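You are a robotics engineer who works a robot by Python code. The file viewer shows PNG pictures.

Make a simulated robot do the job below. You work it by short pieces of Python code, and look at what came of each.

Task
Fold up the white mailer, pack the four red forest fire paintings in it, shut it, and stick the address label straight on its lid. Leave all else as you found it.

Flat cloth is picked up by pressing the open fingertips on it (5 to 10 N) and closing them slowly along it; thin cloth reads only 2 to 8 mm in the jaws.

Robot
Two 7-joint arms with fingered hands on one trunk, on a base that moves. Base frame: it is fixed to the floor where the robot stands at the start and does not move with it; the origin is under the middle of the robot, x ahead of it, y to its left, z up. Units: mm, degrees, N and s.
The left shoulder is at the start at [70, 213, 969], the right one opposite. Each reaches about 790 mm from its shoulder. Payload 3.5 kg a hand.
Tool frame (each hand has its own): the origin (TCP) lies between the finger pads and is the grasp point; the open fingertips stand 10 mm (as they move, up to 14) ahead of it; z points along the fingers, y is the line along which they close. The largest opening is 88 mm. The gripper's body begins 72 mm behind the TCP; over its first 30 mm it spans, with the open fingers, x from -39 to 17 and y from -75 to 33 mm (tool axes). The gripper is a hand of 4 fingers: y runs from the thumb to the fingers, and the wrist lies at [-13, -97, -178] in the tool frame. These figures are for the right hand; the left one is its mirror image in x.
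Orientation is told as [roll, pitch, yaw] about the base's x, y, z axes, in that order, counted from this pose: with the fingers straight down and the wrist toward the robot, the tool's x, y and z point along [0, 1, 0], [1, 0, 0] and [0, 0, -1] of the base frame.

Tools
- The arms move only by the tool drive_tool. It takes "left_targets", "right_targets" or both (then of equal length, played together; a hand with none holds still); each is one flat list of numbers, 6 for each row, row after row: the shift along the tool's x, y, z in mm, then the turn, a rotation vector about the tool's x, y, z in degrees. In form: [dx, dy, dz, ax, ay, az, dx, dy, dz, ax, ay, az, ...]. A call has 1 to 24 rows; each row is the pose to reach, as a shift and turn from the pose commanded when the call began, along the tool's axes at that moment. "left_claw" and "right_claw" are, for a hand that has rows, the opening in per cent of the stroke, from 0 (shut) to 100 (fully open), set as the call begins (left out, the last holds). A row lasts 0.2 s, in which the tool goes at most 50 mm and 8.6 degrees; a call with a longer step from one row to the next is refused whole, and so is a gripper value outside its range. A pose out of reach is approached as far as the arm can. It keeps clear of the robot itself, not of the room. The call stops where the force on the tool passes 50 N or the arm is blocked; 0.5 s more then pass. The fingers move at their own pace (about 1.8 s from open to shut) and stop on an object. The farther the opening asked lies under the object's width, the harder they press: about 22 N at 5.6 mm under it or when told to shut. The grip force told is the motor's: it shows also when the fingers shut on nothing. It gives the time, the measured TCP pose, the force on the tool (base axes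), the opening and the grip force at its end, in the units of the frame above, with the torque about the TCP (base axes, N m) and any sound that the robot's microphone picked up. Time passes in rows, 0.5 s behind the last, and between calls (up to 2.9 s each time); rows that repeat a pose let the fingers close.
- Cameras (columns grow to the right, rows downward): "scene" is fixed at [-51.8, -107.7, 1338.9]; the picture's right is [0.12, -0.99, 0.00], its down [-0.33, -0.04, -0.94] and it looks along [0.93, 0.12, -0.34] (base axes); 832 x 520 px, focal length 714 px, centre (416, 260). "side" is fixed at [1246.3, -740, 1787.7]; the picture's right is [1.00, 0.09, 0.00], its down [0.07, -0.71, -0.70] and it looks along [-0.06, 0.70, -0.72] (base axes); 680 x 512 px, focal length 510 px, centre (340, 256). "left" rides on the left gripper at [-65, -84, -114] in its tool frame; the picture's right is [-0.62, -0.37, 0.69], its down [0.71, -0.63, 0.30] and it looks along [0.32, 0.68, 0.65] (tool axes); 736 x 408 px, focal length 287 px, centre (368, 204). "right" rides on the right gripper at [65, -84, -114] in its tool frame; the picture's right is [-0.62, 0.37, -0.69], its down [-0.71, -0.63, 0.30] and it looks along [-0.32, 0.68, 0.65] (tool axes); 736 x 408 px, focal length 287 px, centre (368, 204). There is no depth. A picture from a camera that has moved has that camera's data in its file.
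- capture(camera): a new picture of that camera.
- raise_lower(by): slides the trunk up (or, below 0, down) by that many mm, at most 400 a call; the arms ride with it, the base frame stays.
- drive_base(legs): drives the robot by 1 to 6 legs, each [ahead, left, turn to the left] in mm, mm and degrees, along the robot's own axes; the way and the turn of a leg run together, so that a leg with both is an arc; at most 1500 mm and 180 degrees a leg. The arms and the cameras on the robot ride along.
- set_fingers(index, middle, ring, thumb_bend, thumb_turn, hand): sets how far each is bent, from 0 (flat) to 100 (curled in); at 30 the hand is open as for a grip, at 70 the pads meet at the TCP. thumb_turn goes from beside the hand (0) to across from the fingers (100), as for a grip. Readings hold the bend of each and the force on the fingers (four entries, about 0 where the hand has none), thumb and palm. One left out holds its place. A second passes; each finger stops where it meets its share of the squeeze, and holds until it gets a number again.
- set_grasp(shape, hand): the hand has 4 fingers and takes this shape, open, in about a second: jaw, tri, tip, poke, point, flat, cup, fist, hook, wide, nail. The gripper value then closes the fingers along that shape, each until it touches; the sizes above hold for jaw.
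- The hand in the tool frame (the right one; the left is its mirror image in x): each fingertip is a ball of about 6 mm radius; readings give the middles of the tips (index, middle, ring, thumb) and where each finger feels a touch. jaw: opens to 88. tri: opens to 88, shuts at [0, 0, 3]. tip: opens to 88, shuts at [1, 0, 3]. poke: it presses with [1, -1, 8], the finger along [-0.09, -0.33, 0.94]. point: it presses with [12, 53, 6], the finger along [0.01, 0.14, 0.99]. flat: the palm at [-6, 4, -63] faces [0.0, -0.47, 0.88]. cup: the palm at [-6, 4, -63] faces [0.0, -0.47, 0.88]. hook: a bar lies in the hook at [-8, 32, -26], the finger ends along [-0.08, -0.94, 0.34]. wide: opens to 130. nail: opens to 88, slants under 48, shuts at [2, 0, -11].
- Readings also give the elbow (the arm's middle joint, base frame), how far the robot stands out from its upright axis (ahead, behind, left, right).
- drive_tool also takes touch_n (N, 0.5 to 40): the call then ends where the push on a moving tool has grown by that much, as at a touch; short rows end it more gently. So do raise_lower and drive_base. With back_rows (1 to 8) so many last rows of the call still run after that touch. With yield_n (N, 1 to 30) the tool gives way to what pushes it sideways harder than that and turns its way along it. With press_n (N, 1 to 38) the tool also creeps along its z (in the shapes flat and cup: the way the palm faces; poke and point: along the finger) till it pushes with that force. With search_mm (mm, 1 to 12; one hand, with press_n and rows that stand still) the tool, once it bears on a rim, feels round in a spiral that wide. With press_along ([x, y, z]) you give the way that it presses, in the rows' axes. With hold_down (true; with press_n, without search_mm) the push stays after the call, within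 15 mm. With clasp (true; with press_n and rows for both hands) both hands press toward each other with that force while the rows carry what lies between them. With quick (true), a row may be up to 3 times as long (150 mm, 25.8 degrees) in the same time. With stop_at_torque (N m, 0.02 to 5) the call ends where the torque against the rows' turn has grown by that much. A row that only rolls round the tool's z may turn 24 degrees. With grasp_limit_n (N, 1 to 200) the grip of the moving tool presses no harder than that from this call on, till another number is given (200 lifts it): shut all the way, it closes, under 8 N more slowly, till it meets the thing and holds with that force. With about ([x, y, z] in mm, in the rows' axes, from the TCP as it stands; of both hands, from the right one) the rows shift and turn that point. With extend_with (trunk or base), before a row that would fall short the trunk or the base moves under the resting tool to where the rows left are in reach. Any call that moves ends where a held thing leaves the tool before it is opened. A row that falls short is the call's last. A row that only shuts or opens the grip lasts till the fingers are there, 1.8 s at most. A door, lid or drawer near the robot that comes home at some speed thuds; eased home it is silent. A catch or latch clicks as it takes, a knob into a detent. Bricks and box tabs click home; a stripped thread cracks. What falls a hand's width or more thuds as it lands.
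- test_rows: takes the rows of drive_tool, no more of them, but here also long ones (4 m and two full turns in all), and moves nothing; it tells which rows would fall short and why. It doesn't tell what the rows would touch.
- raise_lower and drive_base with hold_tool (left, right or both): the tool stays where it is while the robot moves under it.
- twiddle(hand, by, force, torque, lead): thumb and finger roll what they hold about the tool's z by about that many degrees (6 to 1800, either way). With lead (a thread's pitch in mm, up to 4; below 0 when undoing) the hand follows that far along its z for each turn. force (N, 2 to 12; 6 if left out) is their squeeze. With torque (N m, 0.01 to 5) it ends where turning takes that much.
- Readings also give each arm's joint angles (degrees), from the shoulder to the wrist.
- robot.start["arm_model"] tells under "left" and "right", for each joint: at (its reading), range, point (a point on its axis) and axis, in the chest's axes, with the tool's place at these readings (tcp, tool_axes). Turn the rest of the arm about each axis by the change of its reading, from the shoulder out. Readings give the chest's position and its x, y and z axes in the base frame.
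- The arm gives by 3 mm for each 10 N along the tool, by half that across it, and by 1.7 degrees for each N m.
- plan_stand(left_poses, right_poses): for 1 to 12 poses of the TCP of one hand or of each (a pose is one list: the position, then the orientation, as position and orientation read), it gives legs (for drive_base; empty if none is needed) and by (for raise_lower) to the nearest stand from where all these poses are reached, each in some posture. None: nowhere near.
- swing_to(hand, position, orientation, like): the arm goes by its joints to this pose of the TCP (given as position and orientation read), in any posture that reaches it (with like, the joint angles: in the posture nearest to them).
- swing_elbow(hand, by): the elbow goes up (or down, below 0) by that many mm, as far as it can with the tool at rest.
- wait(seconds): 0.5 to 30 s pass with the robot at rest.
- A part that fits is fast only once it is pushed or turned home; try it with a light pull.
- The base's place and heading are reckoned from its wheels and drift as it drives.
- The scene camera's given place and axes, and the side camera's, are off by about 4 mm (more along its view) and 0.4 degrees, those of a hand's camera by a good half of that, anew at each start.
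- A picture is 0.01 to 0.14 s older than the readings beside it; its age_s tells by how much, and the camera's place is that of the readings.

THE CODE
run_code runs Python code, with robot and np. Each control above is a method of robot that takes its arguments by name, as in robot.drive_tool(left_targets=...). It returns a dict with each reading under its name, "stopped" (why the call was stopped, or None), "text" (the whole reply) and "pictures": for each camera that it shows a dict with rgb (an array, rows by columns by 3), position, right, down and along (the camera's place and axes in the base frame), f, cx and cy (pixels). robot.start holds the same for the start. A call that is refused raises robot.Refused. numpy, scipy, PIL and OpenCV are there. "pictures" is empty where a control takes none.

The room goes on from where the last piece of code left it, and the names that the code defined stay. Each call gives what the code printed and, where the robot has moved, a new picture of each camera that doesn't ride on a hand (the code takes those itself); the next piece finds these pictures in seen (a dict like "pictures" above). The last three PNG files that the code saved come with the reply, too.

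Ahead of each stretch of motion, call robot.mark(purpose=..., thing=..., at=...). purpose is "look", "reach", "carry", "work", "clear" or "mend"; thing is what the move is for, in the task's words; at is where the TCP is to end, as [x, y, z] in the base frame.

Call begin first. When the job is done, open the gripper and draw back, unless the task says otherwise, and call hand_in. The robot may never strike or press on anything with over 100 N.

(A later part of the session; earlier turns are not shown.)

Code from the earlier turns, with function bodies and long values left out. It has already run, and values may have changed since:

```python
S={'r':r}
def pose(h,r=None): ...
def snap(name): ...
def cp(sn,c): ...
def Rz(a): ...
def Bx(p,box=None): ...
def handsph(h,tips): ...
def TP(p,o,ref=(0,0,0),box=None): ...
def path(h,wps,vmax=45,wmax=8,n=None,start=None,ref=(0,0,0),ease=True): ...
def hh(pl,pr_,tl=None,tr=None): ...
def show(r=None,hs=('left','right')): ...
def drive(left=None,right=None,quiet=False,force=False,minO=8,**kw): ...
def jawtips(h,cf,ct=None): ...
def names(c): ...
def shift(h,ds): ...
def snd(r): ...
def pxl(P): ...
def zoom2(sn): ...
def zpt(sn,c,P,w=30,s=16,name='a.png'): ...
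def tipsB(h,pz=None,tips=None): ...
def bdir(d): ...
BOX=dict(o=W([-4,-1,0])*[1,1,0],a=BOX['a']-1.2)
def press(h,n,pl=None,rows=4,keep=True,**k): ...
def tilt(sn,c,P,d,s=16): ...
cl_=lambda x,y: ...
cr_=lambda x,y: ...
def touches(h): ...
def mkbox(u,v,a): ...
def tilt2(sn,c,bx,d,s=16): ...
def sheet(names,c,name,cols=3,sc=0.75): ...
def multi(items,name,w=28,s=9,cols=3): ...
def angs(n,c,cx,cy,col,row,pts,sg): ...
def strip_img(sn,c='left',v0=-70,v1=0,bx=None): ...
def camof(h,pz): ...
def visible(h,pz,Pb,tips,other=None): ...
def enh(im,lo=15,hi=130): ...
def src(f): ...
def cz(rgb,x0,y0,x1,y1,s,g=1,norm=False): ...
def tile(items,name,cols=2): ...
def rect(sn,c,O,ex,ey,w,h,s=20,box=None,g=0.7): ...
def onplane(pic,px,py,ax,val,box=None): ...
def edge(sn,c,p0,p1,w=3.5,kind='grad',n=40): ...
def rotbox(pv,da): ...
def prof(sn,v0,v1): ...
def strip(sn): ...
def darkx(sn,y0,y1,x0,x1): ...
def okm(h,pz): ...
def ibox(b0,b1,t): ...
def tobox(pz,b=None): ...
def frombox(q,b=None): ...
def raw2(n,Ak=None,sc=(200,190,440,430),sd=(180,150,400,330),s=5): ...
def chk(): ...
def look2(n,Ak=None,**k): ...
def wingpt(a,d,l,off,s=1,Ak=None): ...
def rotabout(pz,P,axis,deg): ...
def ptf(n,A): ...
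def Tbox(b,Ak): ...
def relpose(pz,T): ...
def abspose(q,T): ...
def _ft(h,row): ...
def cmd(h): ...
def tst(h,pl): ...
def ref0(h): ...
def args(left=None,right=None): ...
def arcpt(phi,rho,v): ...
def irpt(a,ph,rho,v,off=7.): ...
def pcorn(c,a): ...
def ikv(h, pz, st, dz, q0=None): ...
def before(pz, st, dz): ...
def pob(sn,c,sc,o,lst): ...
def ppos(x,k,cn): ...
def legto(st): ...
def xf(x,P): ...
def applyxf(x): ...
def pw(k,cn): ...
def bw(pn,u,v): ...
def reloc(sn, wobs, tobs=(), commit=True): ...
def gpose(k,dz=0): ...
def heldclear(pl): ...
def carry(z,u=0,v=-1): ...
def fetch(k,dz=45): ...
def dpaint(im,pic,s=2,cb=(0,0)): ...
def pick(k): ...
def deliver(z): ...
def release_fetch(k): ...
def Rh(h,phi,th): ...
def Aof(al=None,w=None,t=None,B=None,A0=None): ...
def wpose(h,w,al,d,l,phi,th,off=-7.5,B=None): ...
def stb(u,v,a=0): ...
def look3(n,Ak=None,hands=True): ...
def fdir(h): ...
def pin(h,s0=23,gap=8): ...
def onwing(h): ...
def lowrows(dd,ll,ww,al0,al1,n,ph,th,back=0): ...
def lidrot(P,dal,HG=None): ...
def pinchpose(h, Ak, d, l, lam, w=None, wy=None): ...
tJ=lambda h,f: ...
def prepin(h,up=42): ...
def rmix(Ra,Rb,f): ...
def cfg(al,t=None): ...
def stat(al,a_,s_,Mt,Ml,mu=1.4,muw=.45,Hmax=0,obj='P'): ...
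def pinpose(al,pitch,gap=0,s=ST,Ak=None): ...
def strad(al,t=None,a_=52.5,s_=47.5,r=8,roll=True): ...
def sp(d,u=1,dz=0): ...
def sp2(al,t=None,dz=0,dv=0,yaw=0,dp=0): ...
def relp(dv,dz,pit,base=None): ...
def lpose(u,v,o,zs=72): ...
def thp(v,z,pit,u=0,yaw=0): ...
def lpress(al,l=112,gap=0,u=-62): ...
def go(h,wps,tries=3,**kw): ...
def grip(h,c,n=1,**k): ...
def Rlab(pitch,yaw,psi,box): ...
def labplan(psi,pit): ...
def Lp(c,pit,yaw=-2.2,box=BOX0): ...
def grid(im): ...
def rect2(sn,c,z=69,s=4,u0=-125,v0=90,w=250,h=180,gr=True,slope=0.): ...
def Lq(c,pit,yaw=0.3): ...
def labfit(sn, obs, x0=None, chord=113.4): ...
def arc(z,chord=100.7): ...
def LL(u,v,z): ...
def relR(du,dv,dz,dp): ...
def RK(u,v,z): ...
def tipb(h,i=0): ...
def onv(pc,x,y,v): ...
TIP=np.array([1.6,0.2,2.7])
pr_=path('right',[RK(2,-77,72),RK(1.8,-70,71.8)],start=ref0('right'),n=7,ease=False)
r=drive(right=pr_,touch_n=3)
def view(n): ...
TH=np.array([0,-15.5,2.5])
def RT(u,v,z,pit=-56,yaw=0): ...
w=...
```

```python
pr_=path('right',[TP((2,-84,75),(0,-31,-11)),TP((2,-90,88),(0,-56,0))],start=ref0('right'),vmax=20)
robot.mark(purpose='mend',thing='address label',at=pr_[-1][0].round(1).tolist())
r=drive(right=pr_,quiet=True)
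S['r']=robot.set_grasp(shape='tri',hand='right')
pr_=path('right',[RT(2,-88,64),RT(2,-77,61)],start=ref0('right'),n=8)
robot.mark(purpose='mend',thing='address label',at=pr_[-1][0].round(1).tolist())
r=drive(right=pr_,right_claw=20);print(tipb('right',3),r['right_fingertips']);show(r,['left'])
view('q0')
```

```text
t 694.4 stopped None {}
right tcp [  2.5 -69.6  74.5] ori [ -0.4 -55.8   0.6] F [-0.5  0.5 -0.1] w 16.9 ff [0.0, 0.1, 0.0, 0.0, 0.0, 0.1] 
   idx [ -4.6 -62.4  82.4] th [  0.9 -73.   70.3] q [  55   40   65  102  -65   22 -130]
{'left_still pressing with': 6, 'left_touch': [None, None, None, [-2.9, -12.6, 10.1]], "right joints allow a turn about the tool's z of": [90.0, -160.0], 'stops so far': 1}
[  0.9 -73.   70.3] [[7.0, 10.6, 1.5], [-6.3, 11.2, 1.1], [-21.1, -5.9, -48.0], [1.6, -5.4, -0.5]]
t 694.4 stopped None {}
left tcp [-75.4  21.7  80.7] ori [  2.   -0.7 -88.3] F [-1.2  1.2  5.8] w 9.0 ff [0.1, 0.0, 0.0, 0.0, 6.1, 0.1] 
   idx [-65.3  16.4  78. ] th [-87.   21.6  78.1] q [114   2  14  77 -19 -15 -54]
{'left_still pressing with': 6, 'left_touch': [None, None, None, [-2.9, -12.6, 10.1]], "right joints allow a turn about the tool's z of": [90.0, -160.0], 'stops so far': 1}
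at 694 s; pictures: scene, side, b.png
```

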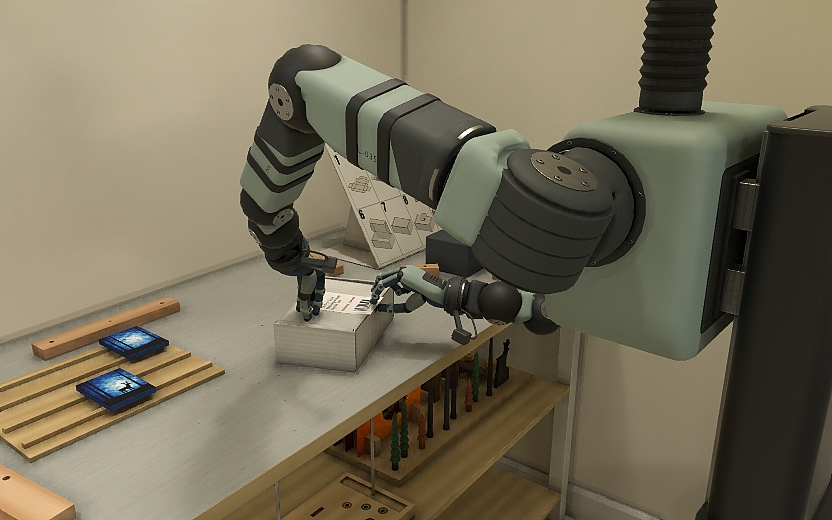

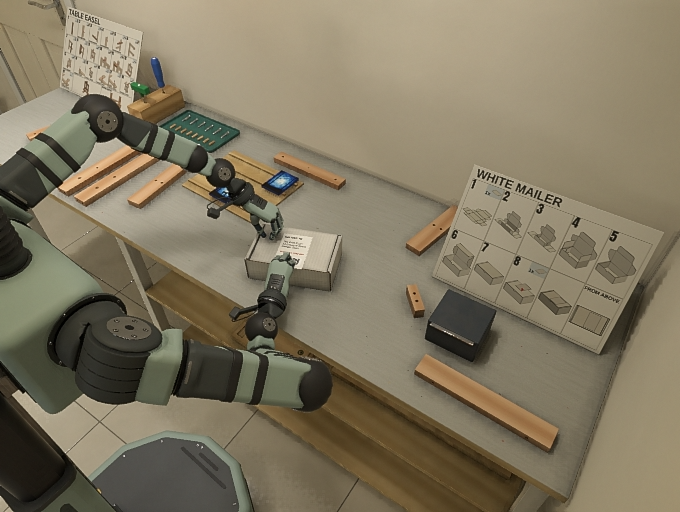

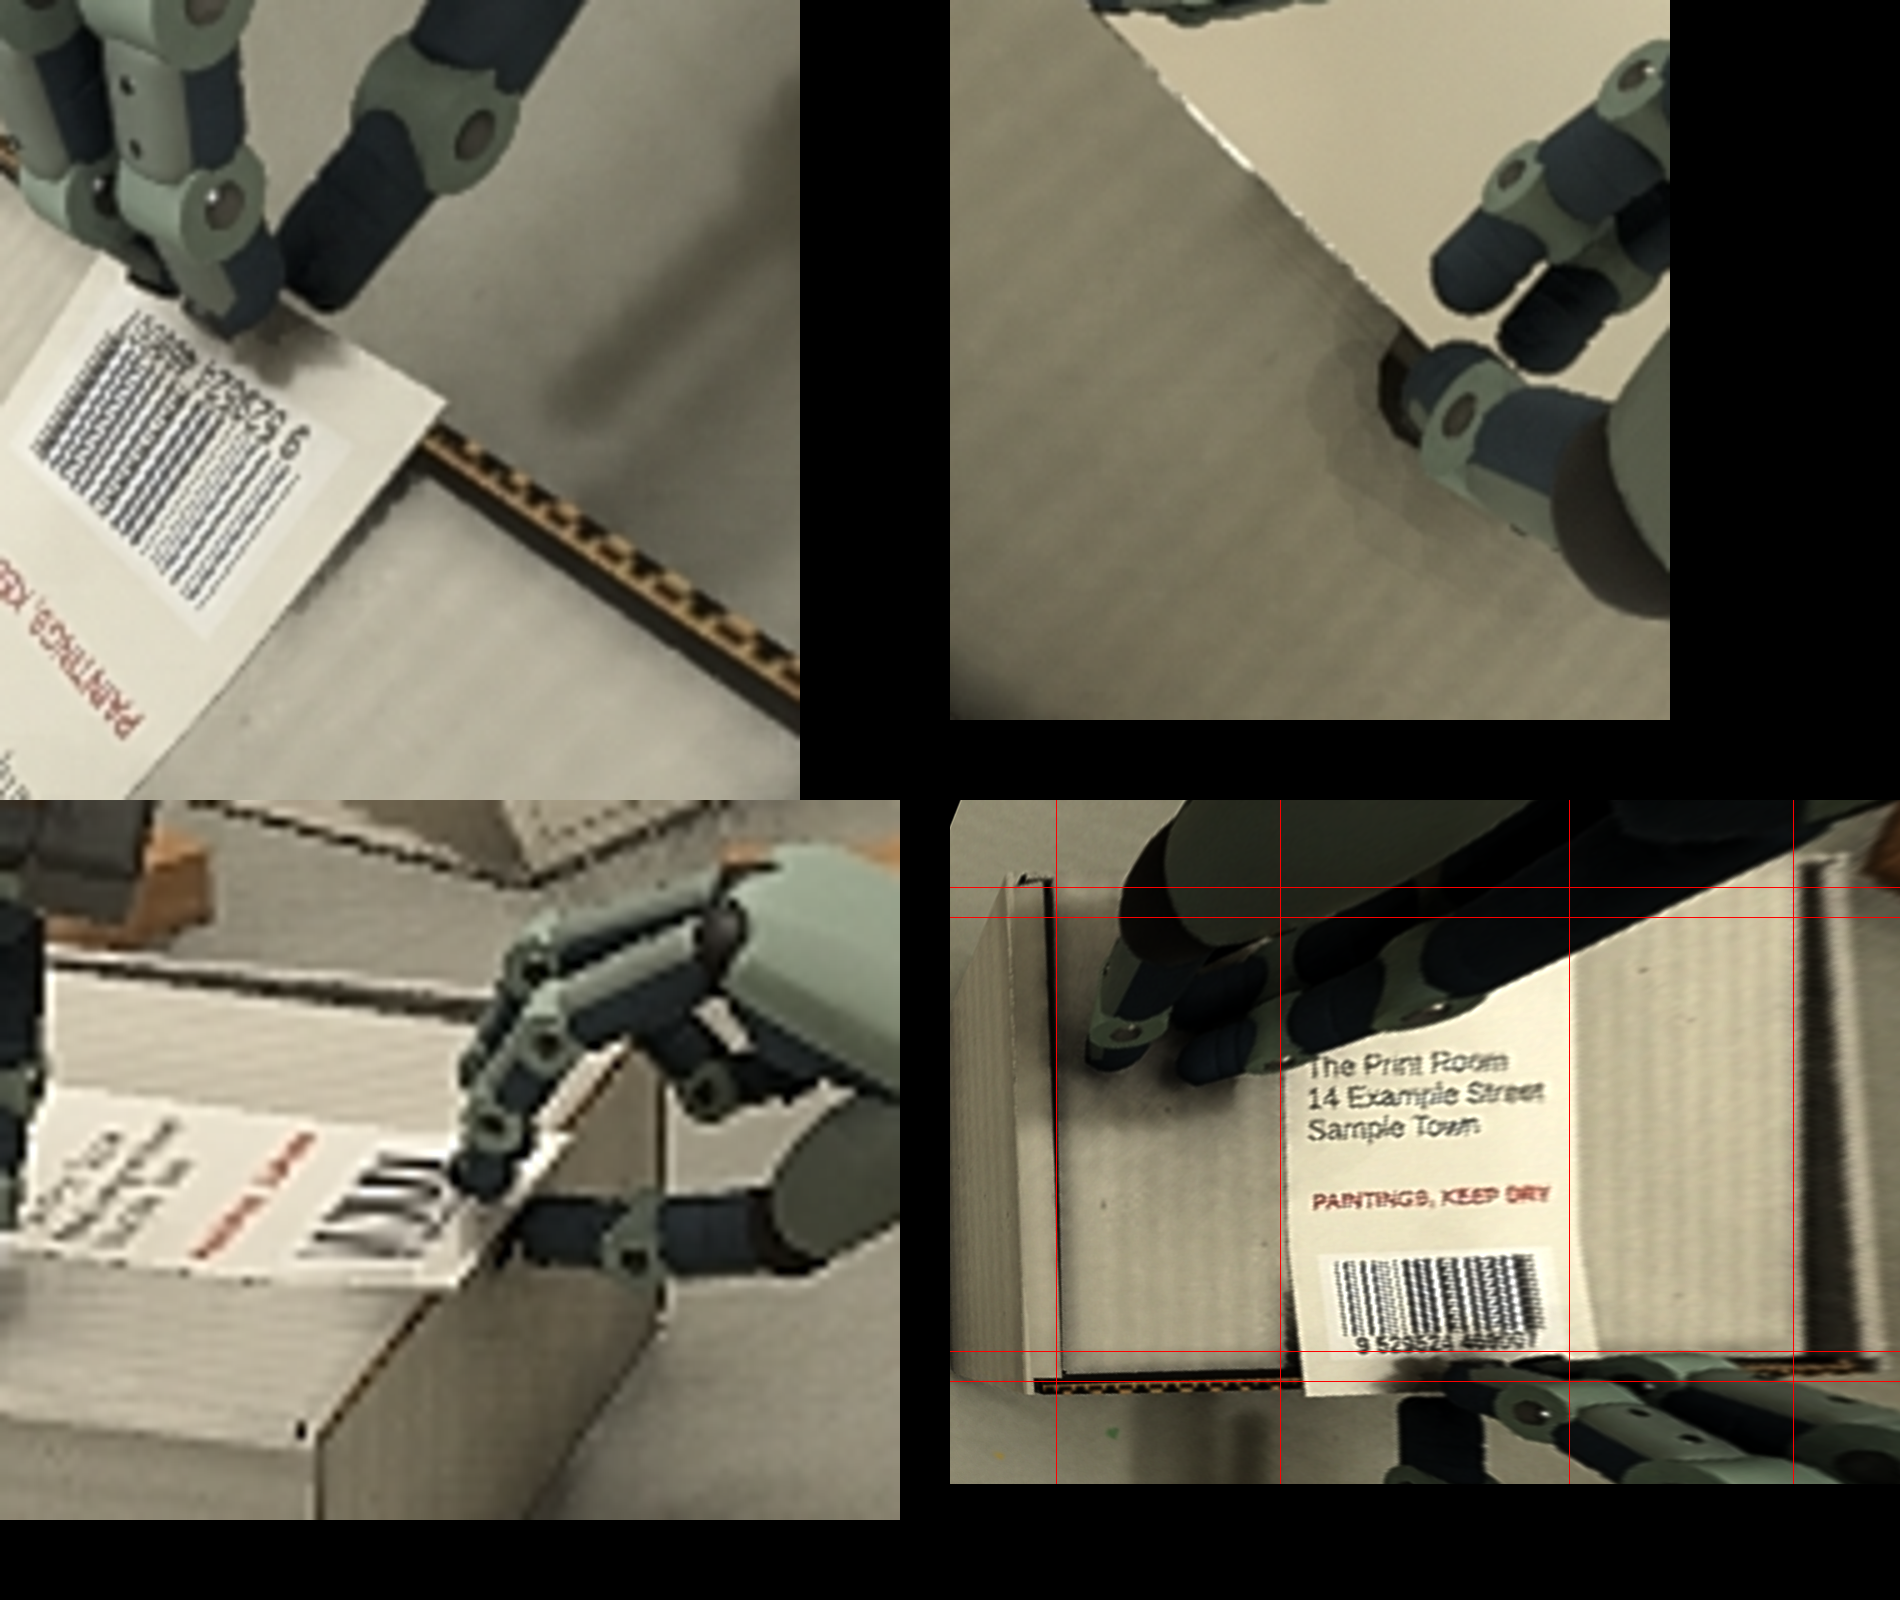

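```python
S['r']=robot.wait(0.5);r=S['r'];show(r,['right','left']);print(r['right_fingertips'],r['right_bend'])
look3('q1')
```

```text
Traceback (most recent call last):
  File "code494", line 1, in <module>
    S['r']=robot.wait(0.5);r=S['r'];show(r,['right','left']);print(r['right_fingertips'],r['right_bend'])
           ~~~~~~~~~~^^^^^
TypeError: Robot.__getattr__.<locals>.call() takes 0 positional arguments but 1 was given
at 694 s; pictures: none, as the robot has not moved
```

```python
S['r']=robot.wait(seconds=0.5);r=S['r'];show(r,['right','left']);print(r['right_fingertips'],r['right_bend'])
look3('q1')
```

```text
t 694.9 stopped None {}
right tcp [  0.4 -71.   75.1] ori [ -0.4 -55.8   0.6] F [-0.4 -0.1  0.4] w 17.1 ff [0.1, 0.1, 0.0, 0.1, 0.0, 0.0] 
   idx [ -7.2 -60.1  85.7] th [  0.5 -77.   61.5] q [  55   40   65  102  -65   22 -130]
left tcp [-75.4  21.7  80.7] ori [  2.   -0.7 -88.3] F [-1.6  1.2  5.8] w 9.0 ff [0.1, 0.0, 0.1, 0.0, 6.0, 0.0] 
   idx [-65.3  16.4  78. ] th [-87.   21.6  78.1] q [114   2  14  77 -19 -15 -54]
{'left_mean force': [-1.55, 0.38, 6.24], 'left_still pressing with': 6, 'left_touch': [None, None, None, [-2.4, -13.0, 10.4]], 'right_mean force': [-0.05, 0.12, 0.04], 'stops so far': 1}
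[[7.6, 15.0, 3.1], [-6.7, 15.3, 3.5], [-20.8, -5.4, -45.5], [0.0, -14.6, 2.7]] [62.0, 62.0, 95.0, 62.0, 100.0]
at 695 s; pictures: scene, side, b.png, c.png, a.png
```

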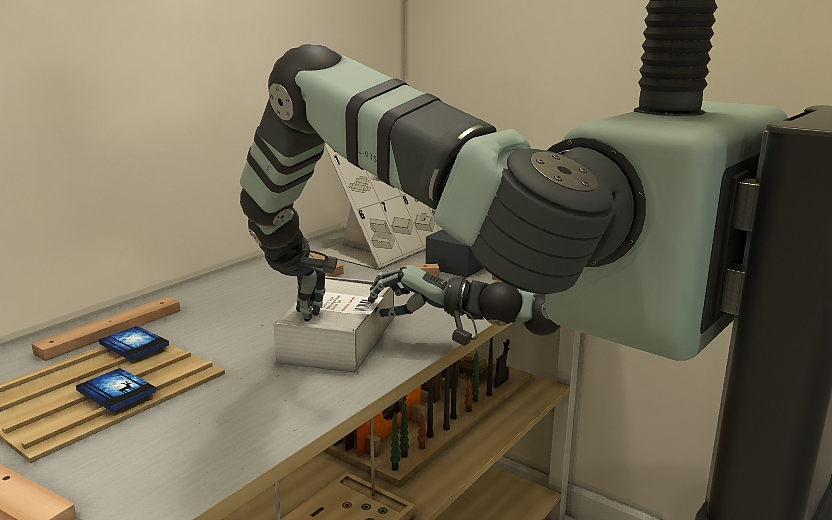

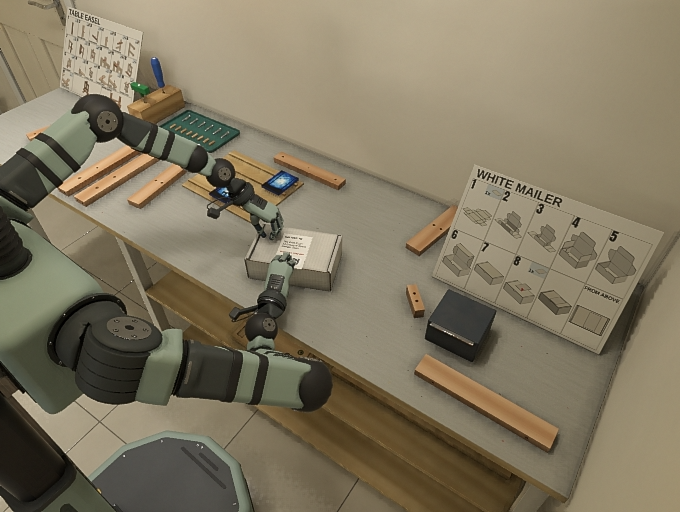

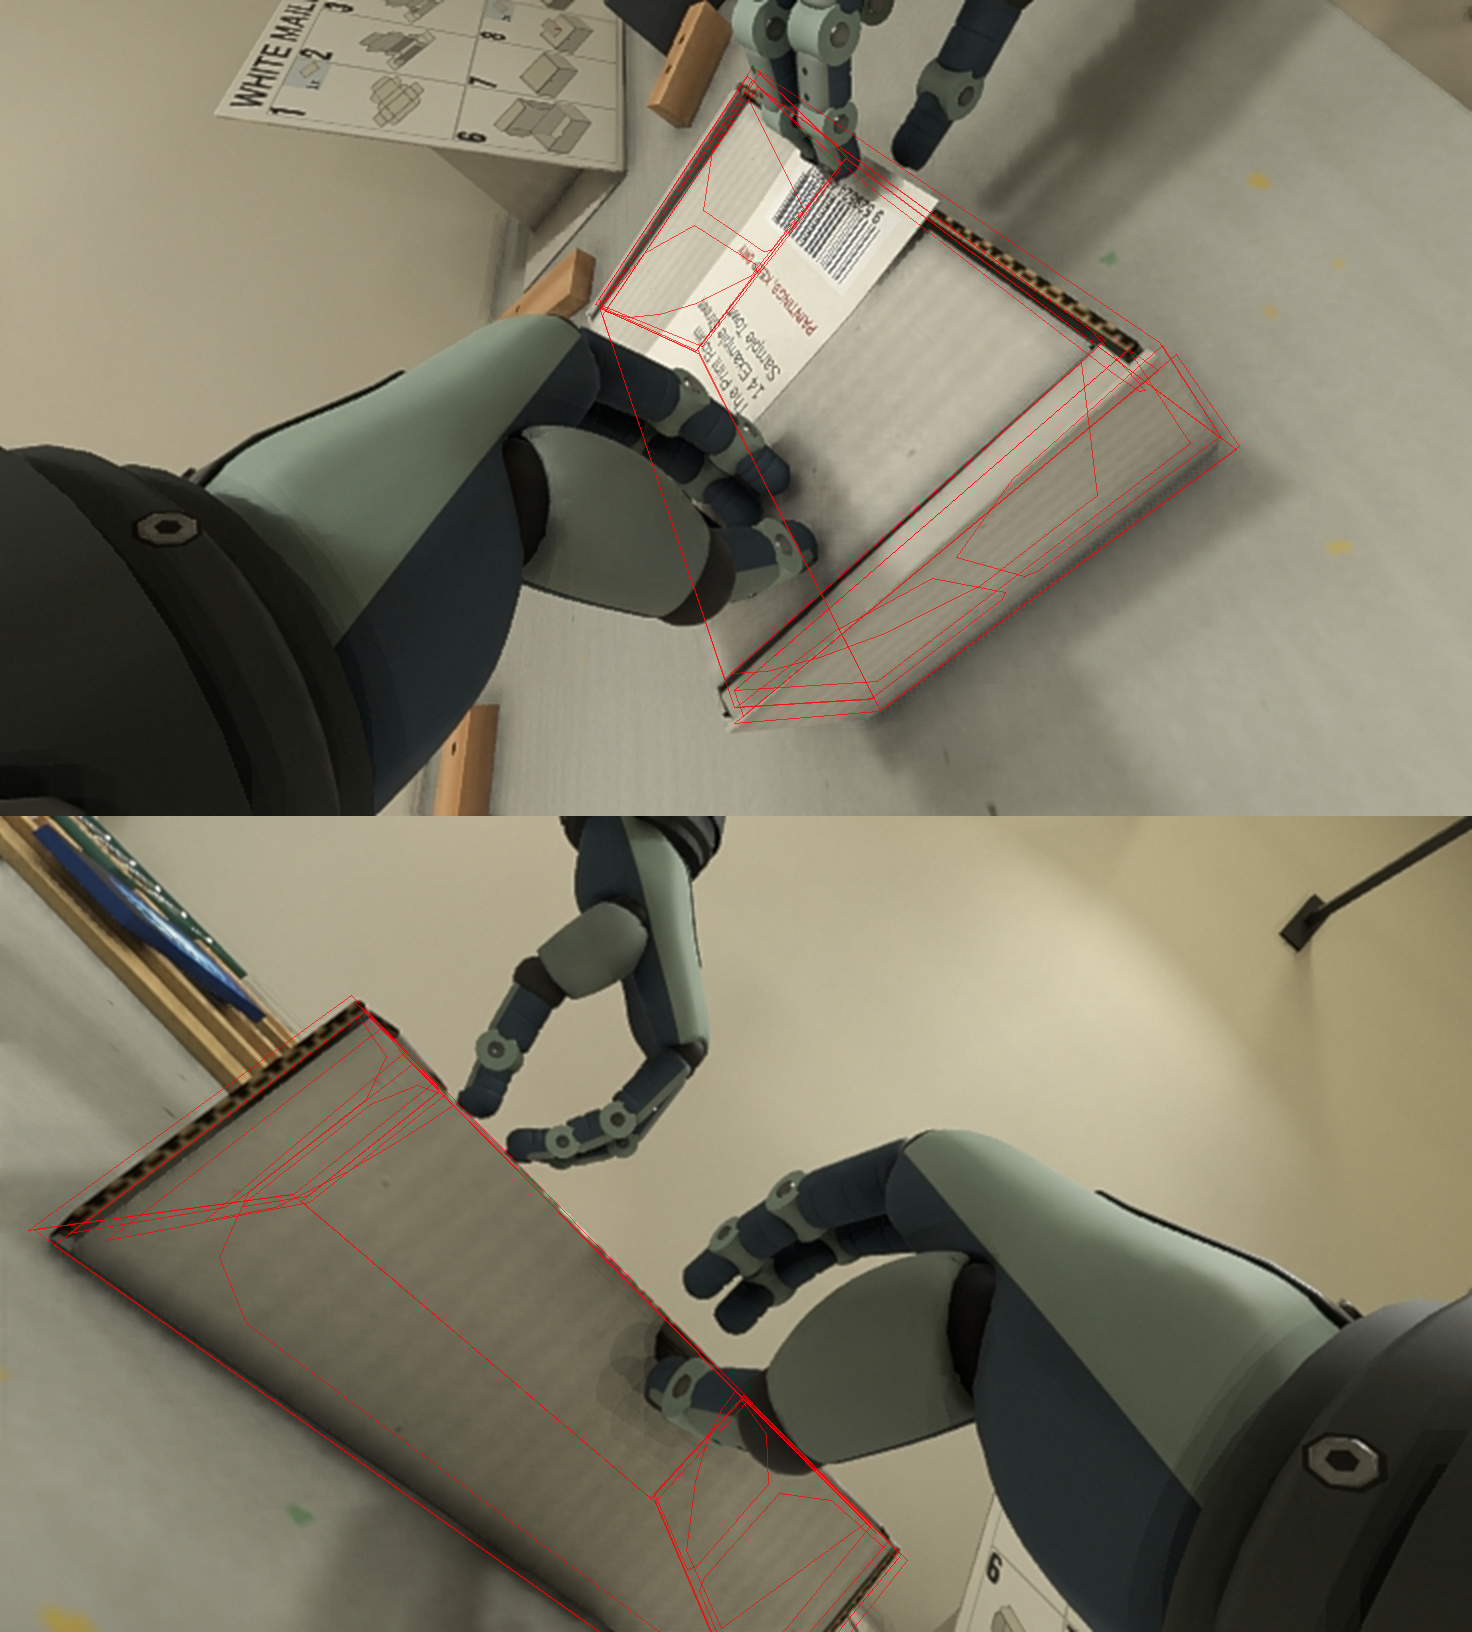

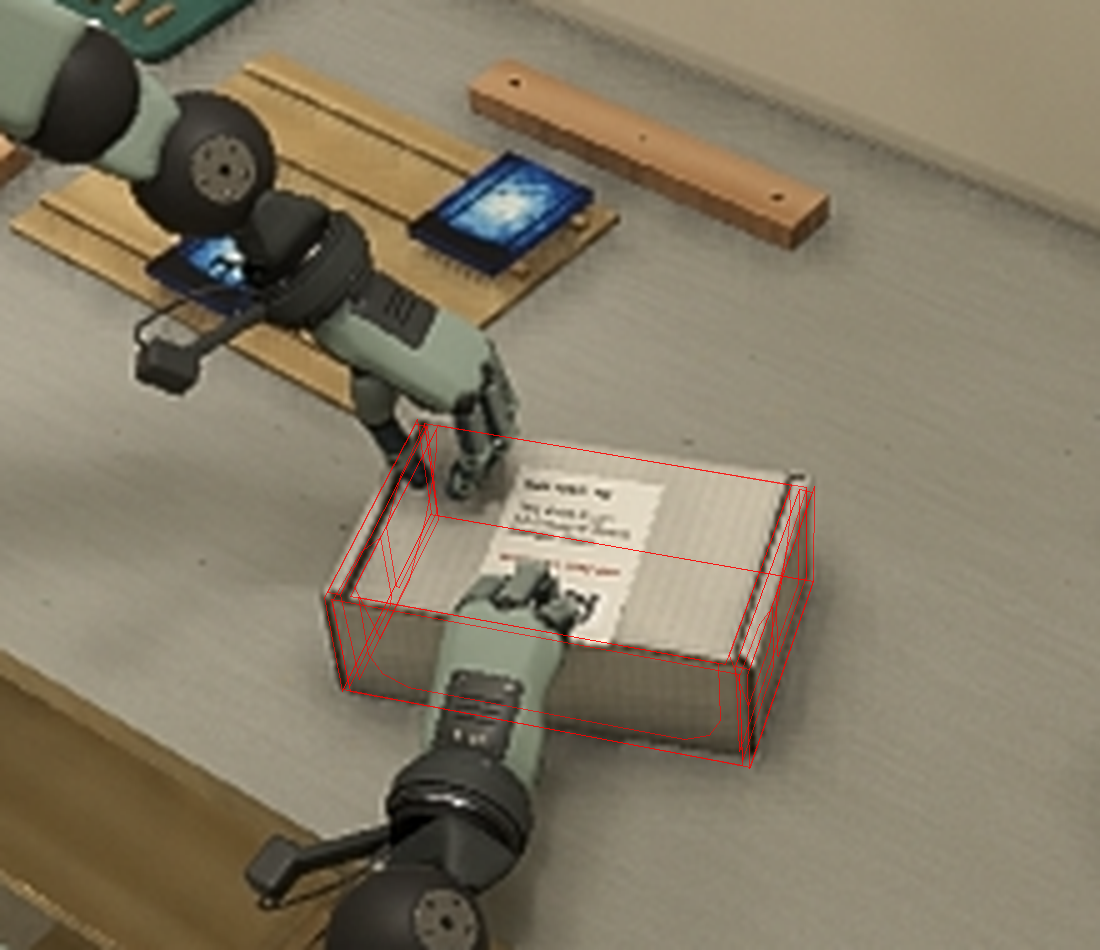

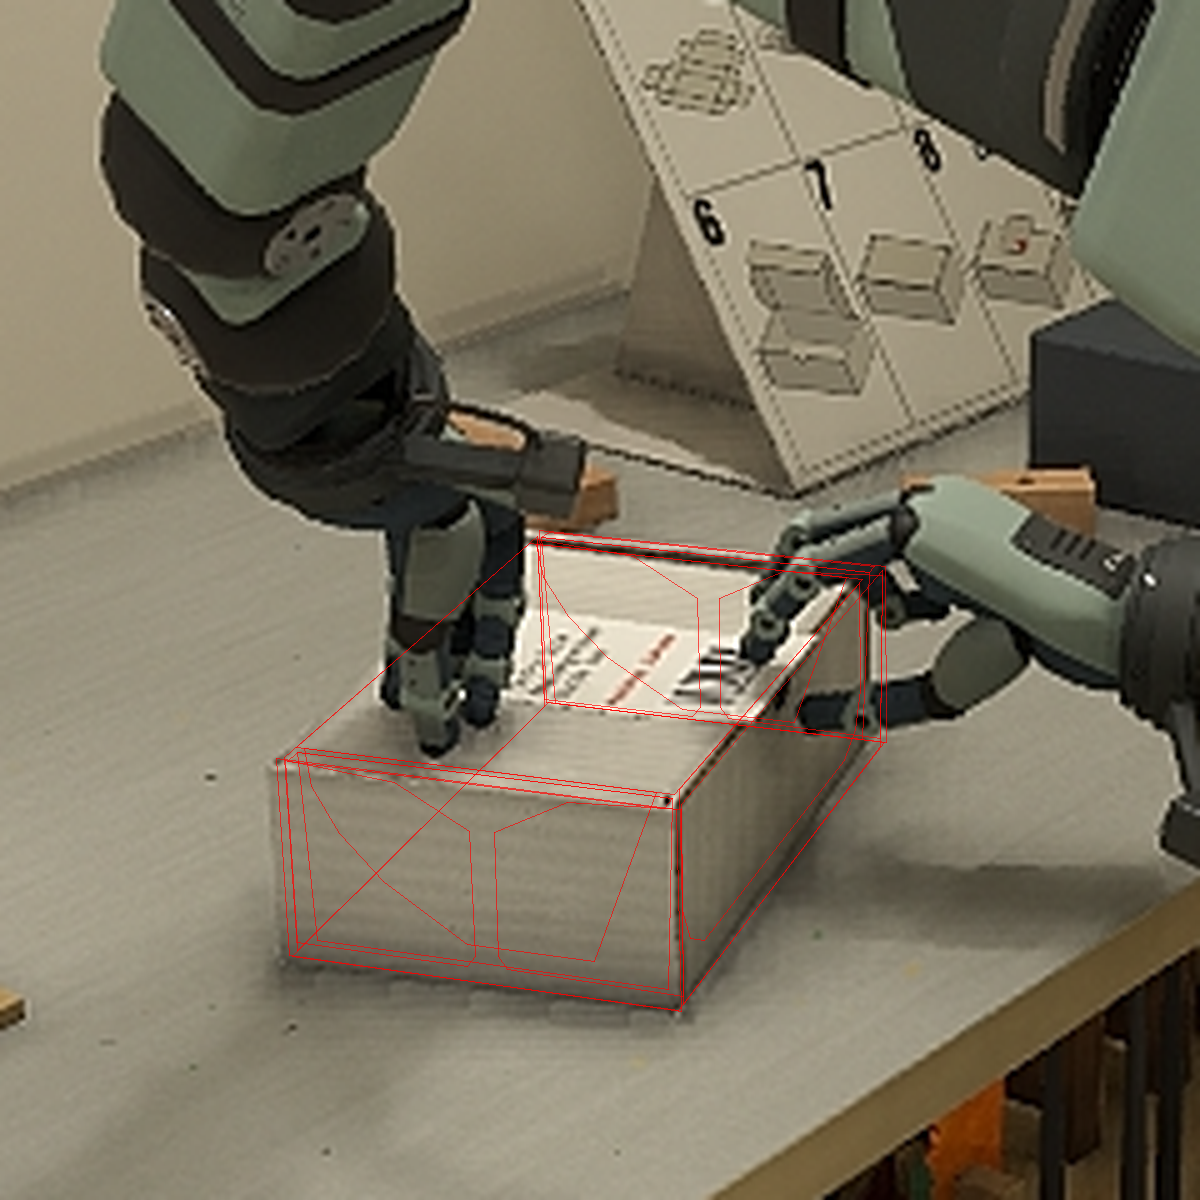

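```python
BOX.update(mkbox(-58.7,69.9,18.0));B=Rz(BOX['a'])
TH=np.array([0,-14.6,2.7])
tile([rect2('q1','left',71.5,s=3.8,slope=.03),rect2('q1','side',71.5,s=3.8,slope=.03)],'c.png')
print(tipb('right',3))
pr_=path('right',[RT(1.5,-69,62)],start=ref0('right'),n=6,ease=False)
robot.mark(purpose='mend',thing='address label',at=pr_[-1][0].round(1).tolist())
r=drive(right=pr_,touch_n=1.8);print(tipb('right',3),r['right_fingertips'])
view('q2')
```

```text
[ -2.4 -79.5  61.5]
t 696.7 stopped stopped in row 6 (right hand): the force on the tool changed by as much as was asked; the commanded pose now lies on the row's line, as far along as the tool got {}
right tcp [  1.1 -65.4  74.3] ori [  0.8 -56.2  -0.8] F [ 0.1 -1.6  0.8] w 17.5 ff [0.0, 0.0, 0.1, 0.1, 1.3, 0.0] 
   idx [ -6.4 -54.5  85.1] th [  1.2 -71.6  59.2] q [  56   40   65  100  -63   20 -127]
{'left_still pressing with': 6, 'left_touch': [None, None, None, [-2.9, -12.4, 9.8]], 'right_touch': [None, None, None, [-0.3, -13.9, 6.8]], "right joints allow a turn about the tool's z of": [90.0, -160.0], 'stops so far': 1, 'stopped in row 6 (right hand)': "the force on the tool changed by as much as was asked; the commanded pose now lies on the row's line, as far along as the tool got"}
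[  1.2 -71.6  59.2] [[7.6, 15.0, 3.1], [-6.7, 15.3, 3.5], [-20.8, -5.4, -45.5], [-0.3, -16.0, 3.2]]
at 697 s; pictures: scene, side, c.png, b.png
```

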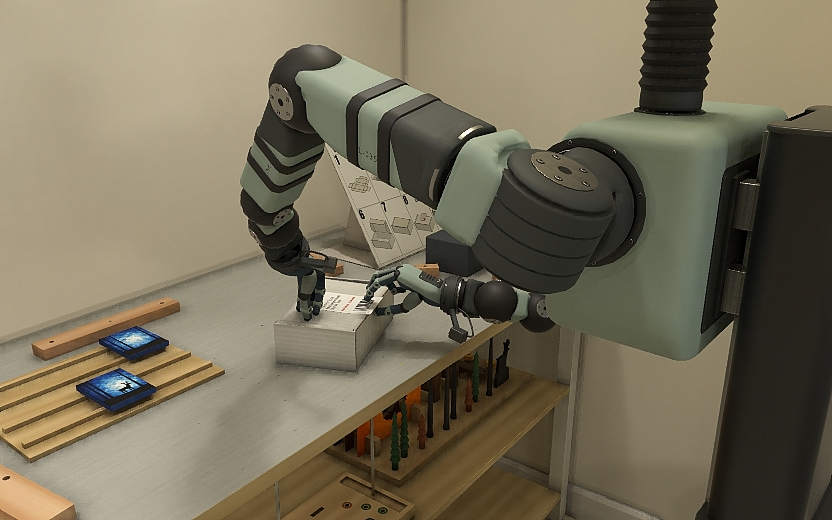

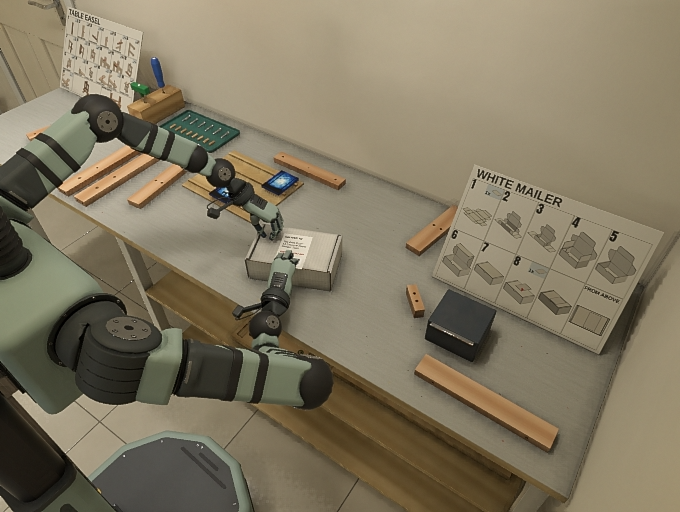

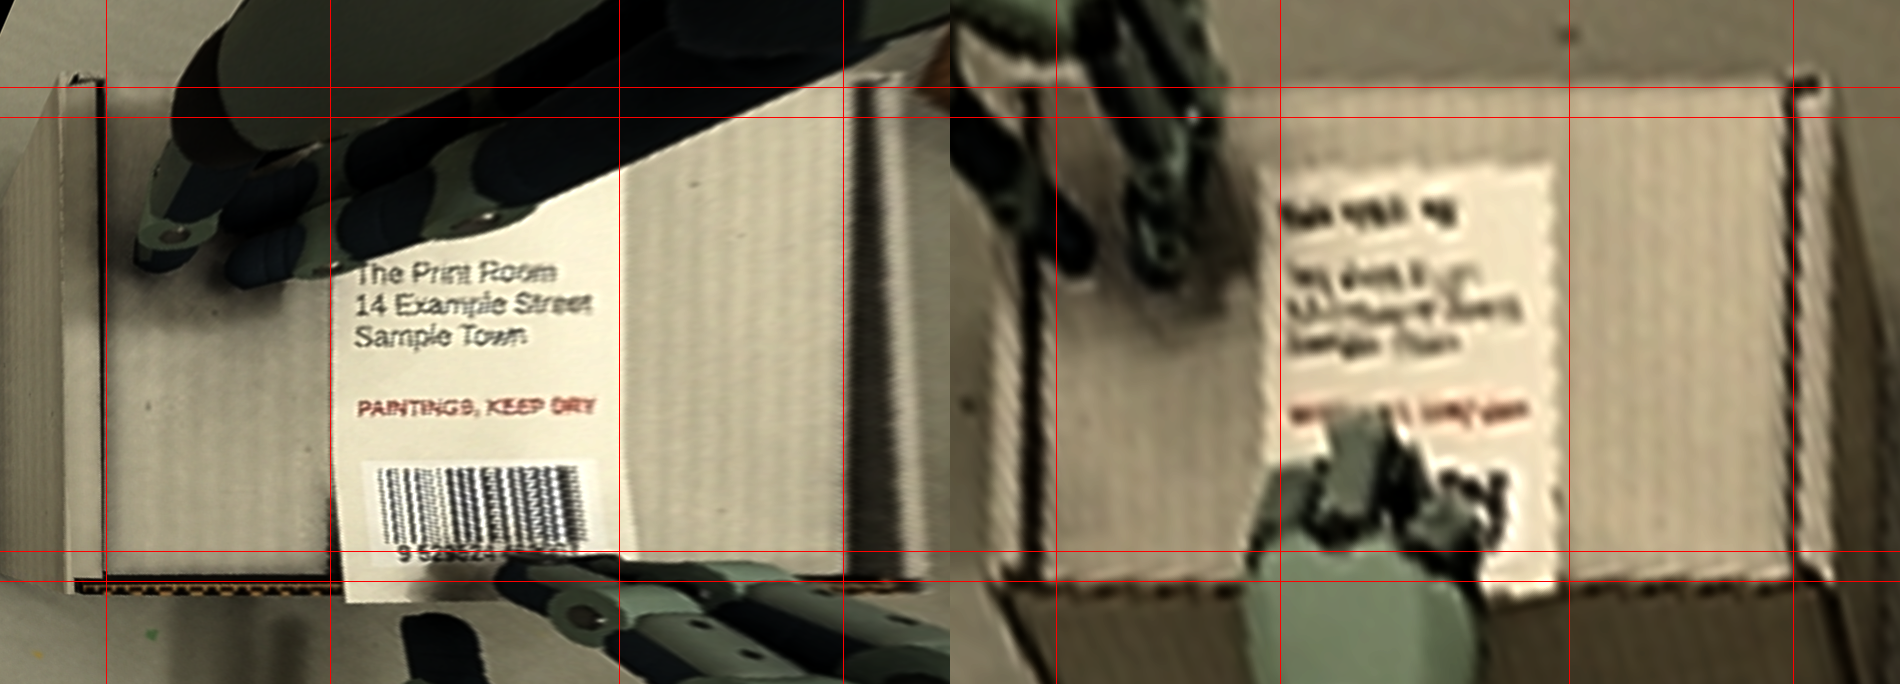

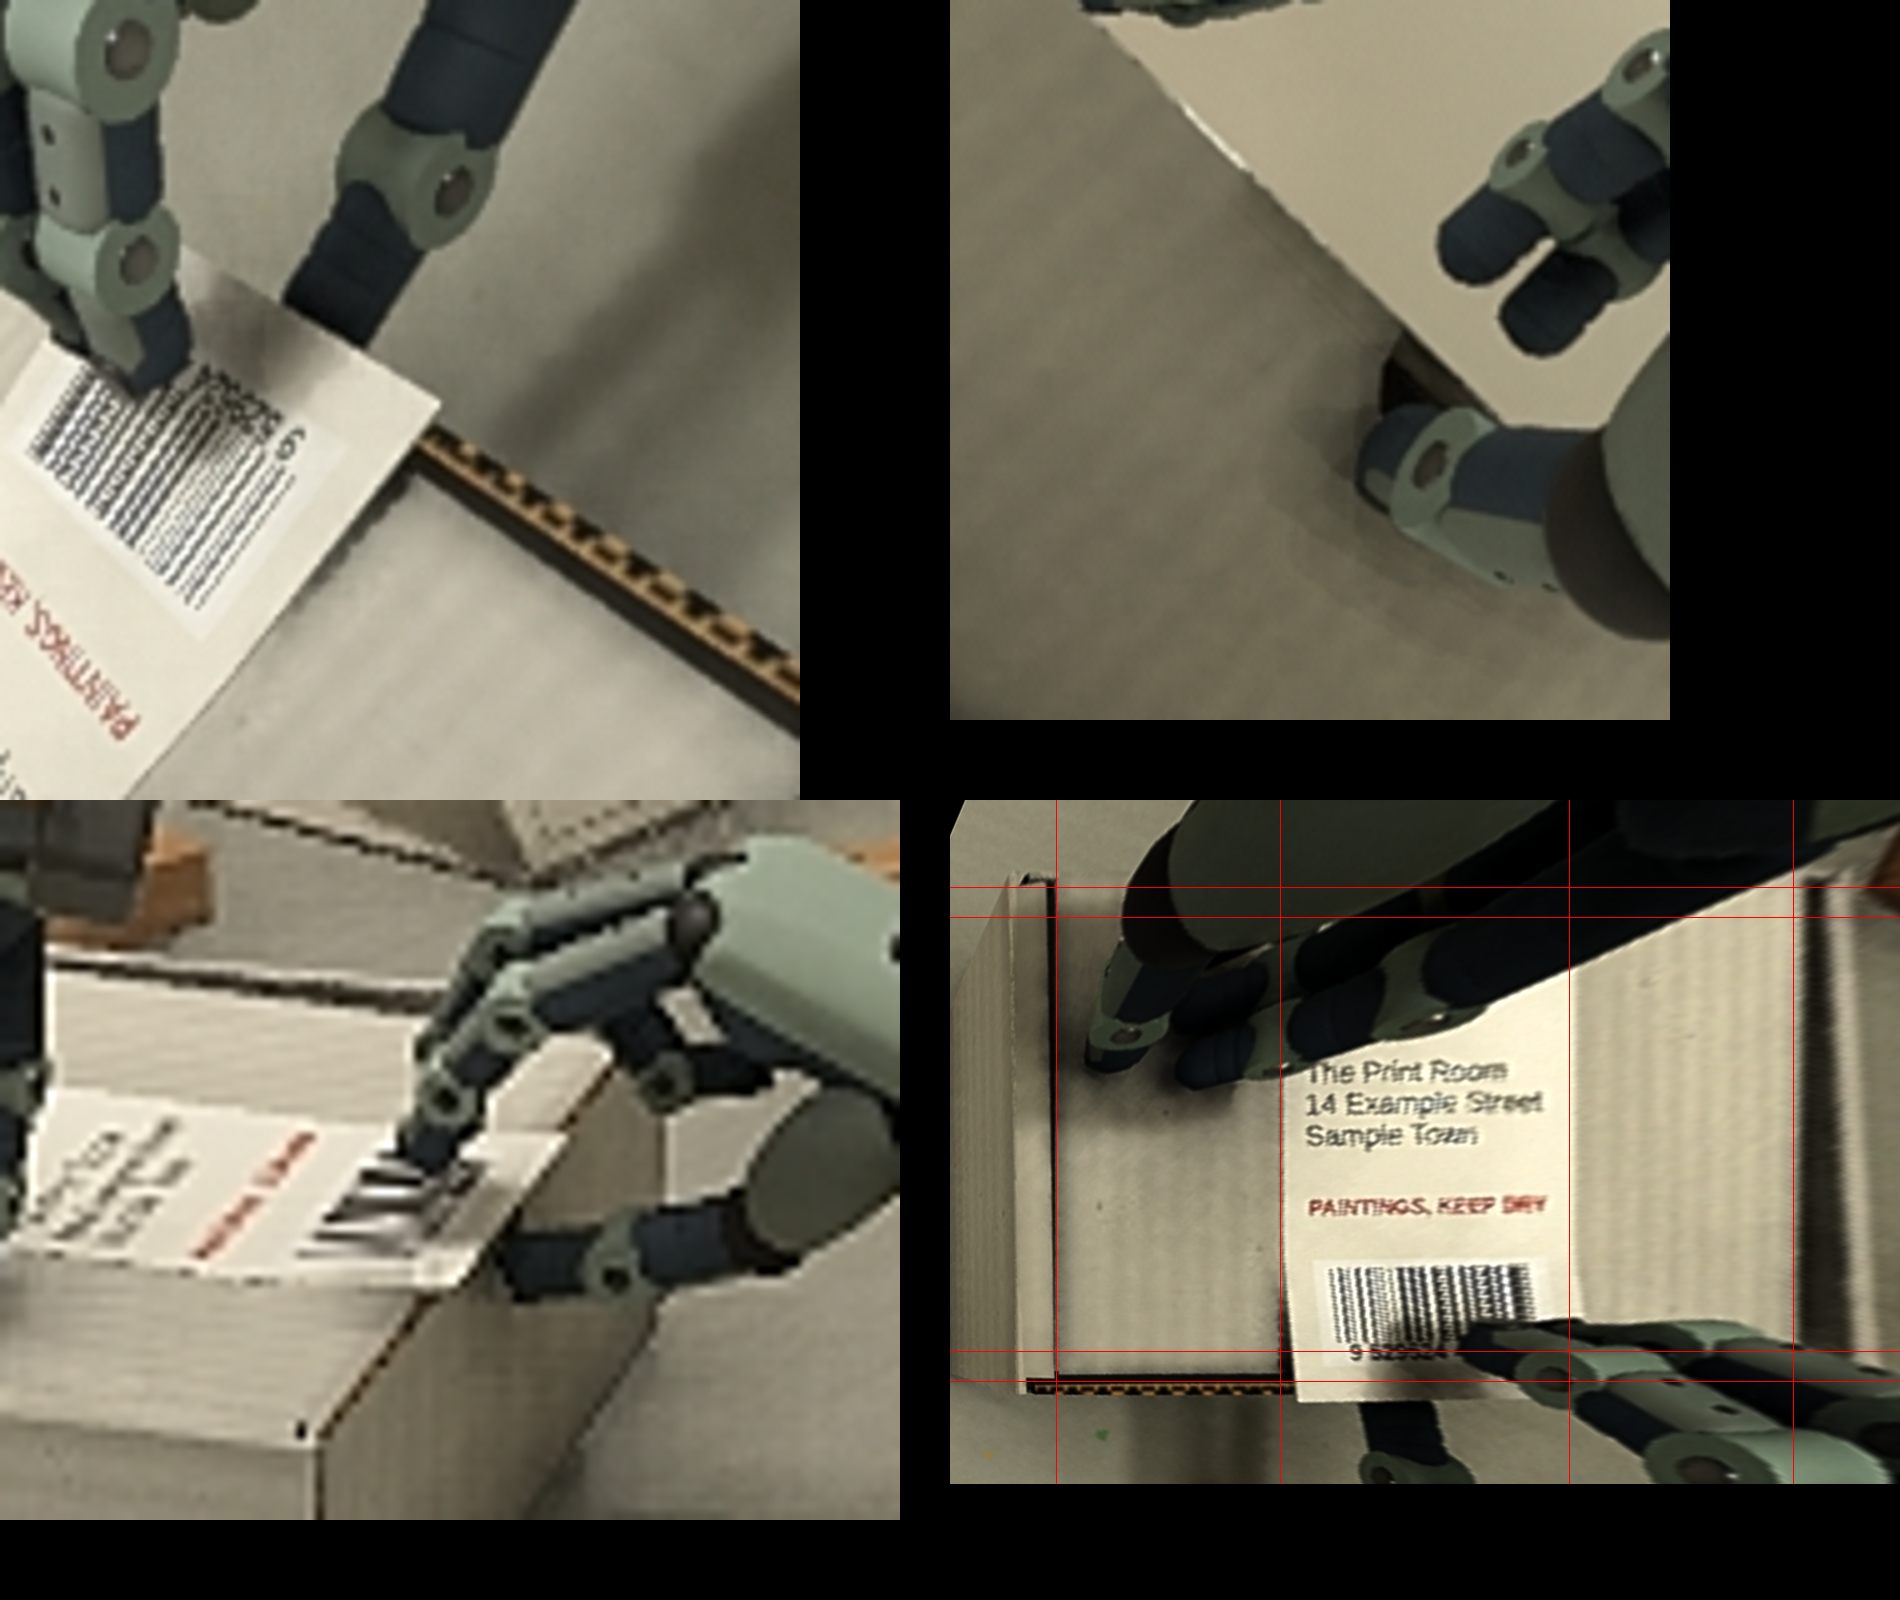

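```python
pr_=shift('right',[(0,-.4,2),(0,-.5,4),(0,-.5,6),(0,-.5,8),(0,-.3,10)])
robot.mark(purpose='mend',thing='address label',at=pr_[-1][0].round(1).tolist())
r=drive(right=pr_,touch_n=3);print(tipb('right',3),r['right_fingertips'])
def view(n):
    snap(n);tile([cz(cp(n,'left')['rgb'],370,30,530,190,5),cz(cp(n,'right')['rgb'],250,190,400,340,5),cz(cp(n,'scene')['rgb'],320,260,420,340,9),rect2(n,'left',71.5,s=3.8,slope=.03)],'b.png')
view('q3')
```

```text
t 698.0 stopped None {}
right tcp [  1.5 -66.4  84.8] ori [  0.9 -56.2  -0.8] F [ 0.3 -0.2 -0.7] w 17.1 ff [0.0, 0.1, 0.0, 0.0, 0.0, 0.0] 
   idx [ -5.9 -55.5  95.6] th [  1.6 -72.2  70.6] q [  57   41   65  102  -63   21 -127]
{'left_still pressing with': 6, 'left_touch': [None, None, None, [-3.3, -13.9, 11.1]], "right joints allow a turn about the tool's z of": [90.0, -160.0], 'stops so far': 1}
[  1.6 -72.2  70.6] [[7.6, 15.0, 3.1], [-6.7, 15.3, 3.5], [-20.8, -5.4, -45.5], [-0.2, -15.0, 3.1]]
at 698 s; pictures: scene, side, b.png
```

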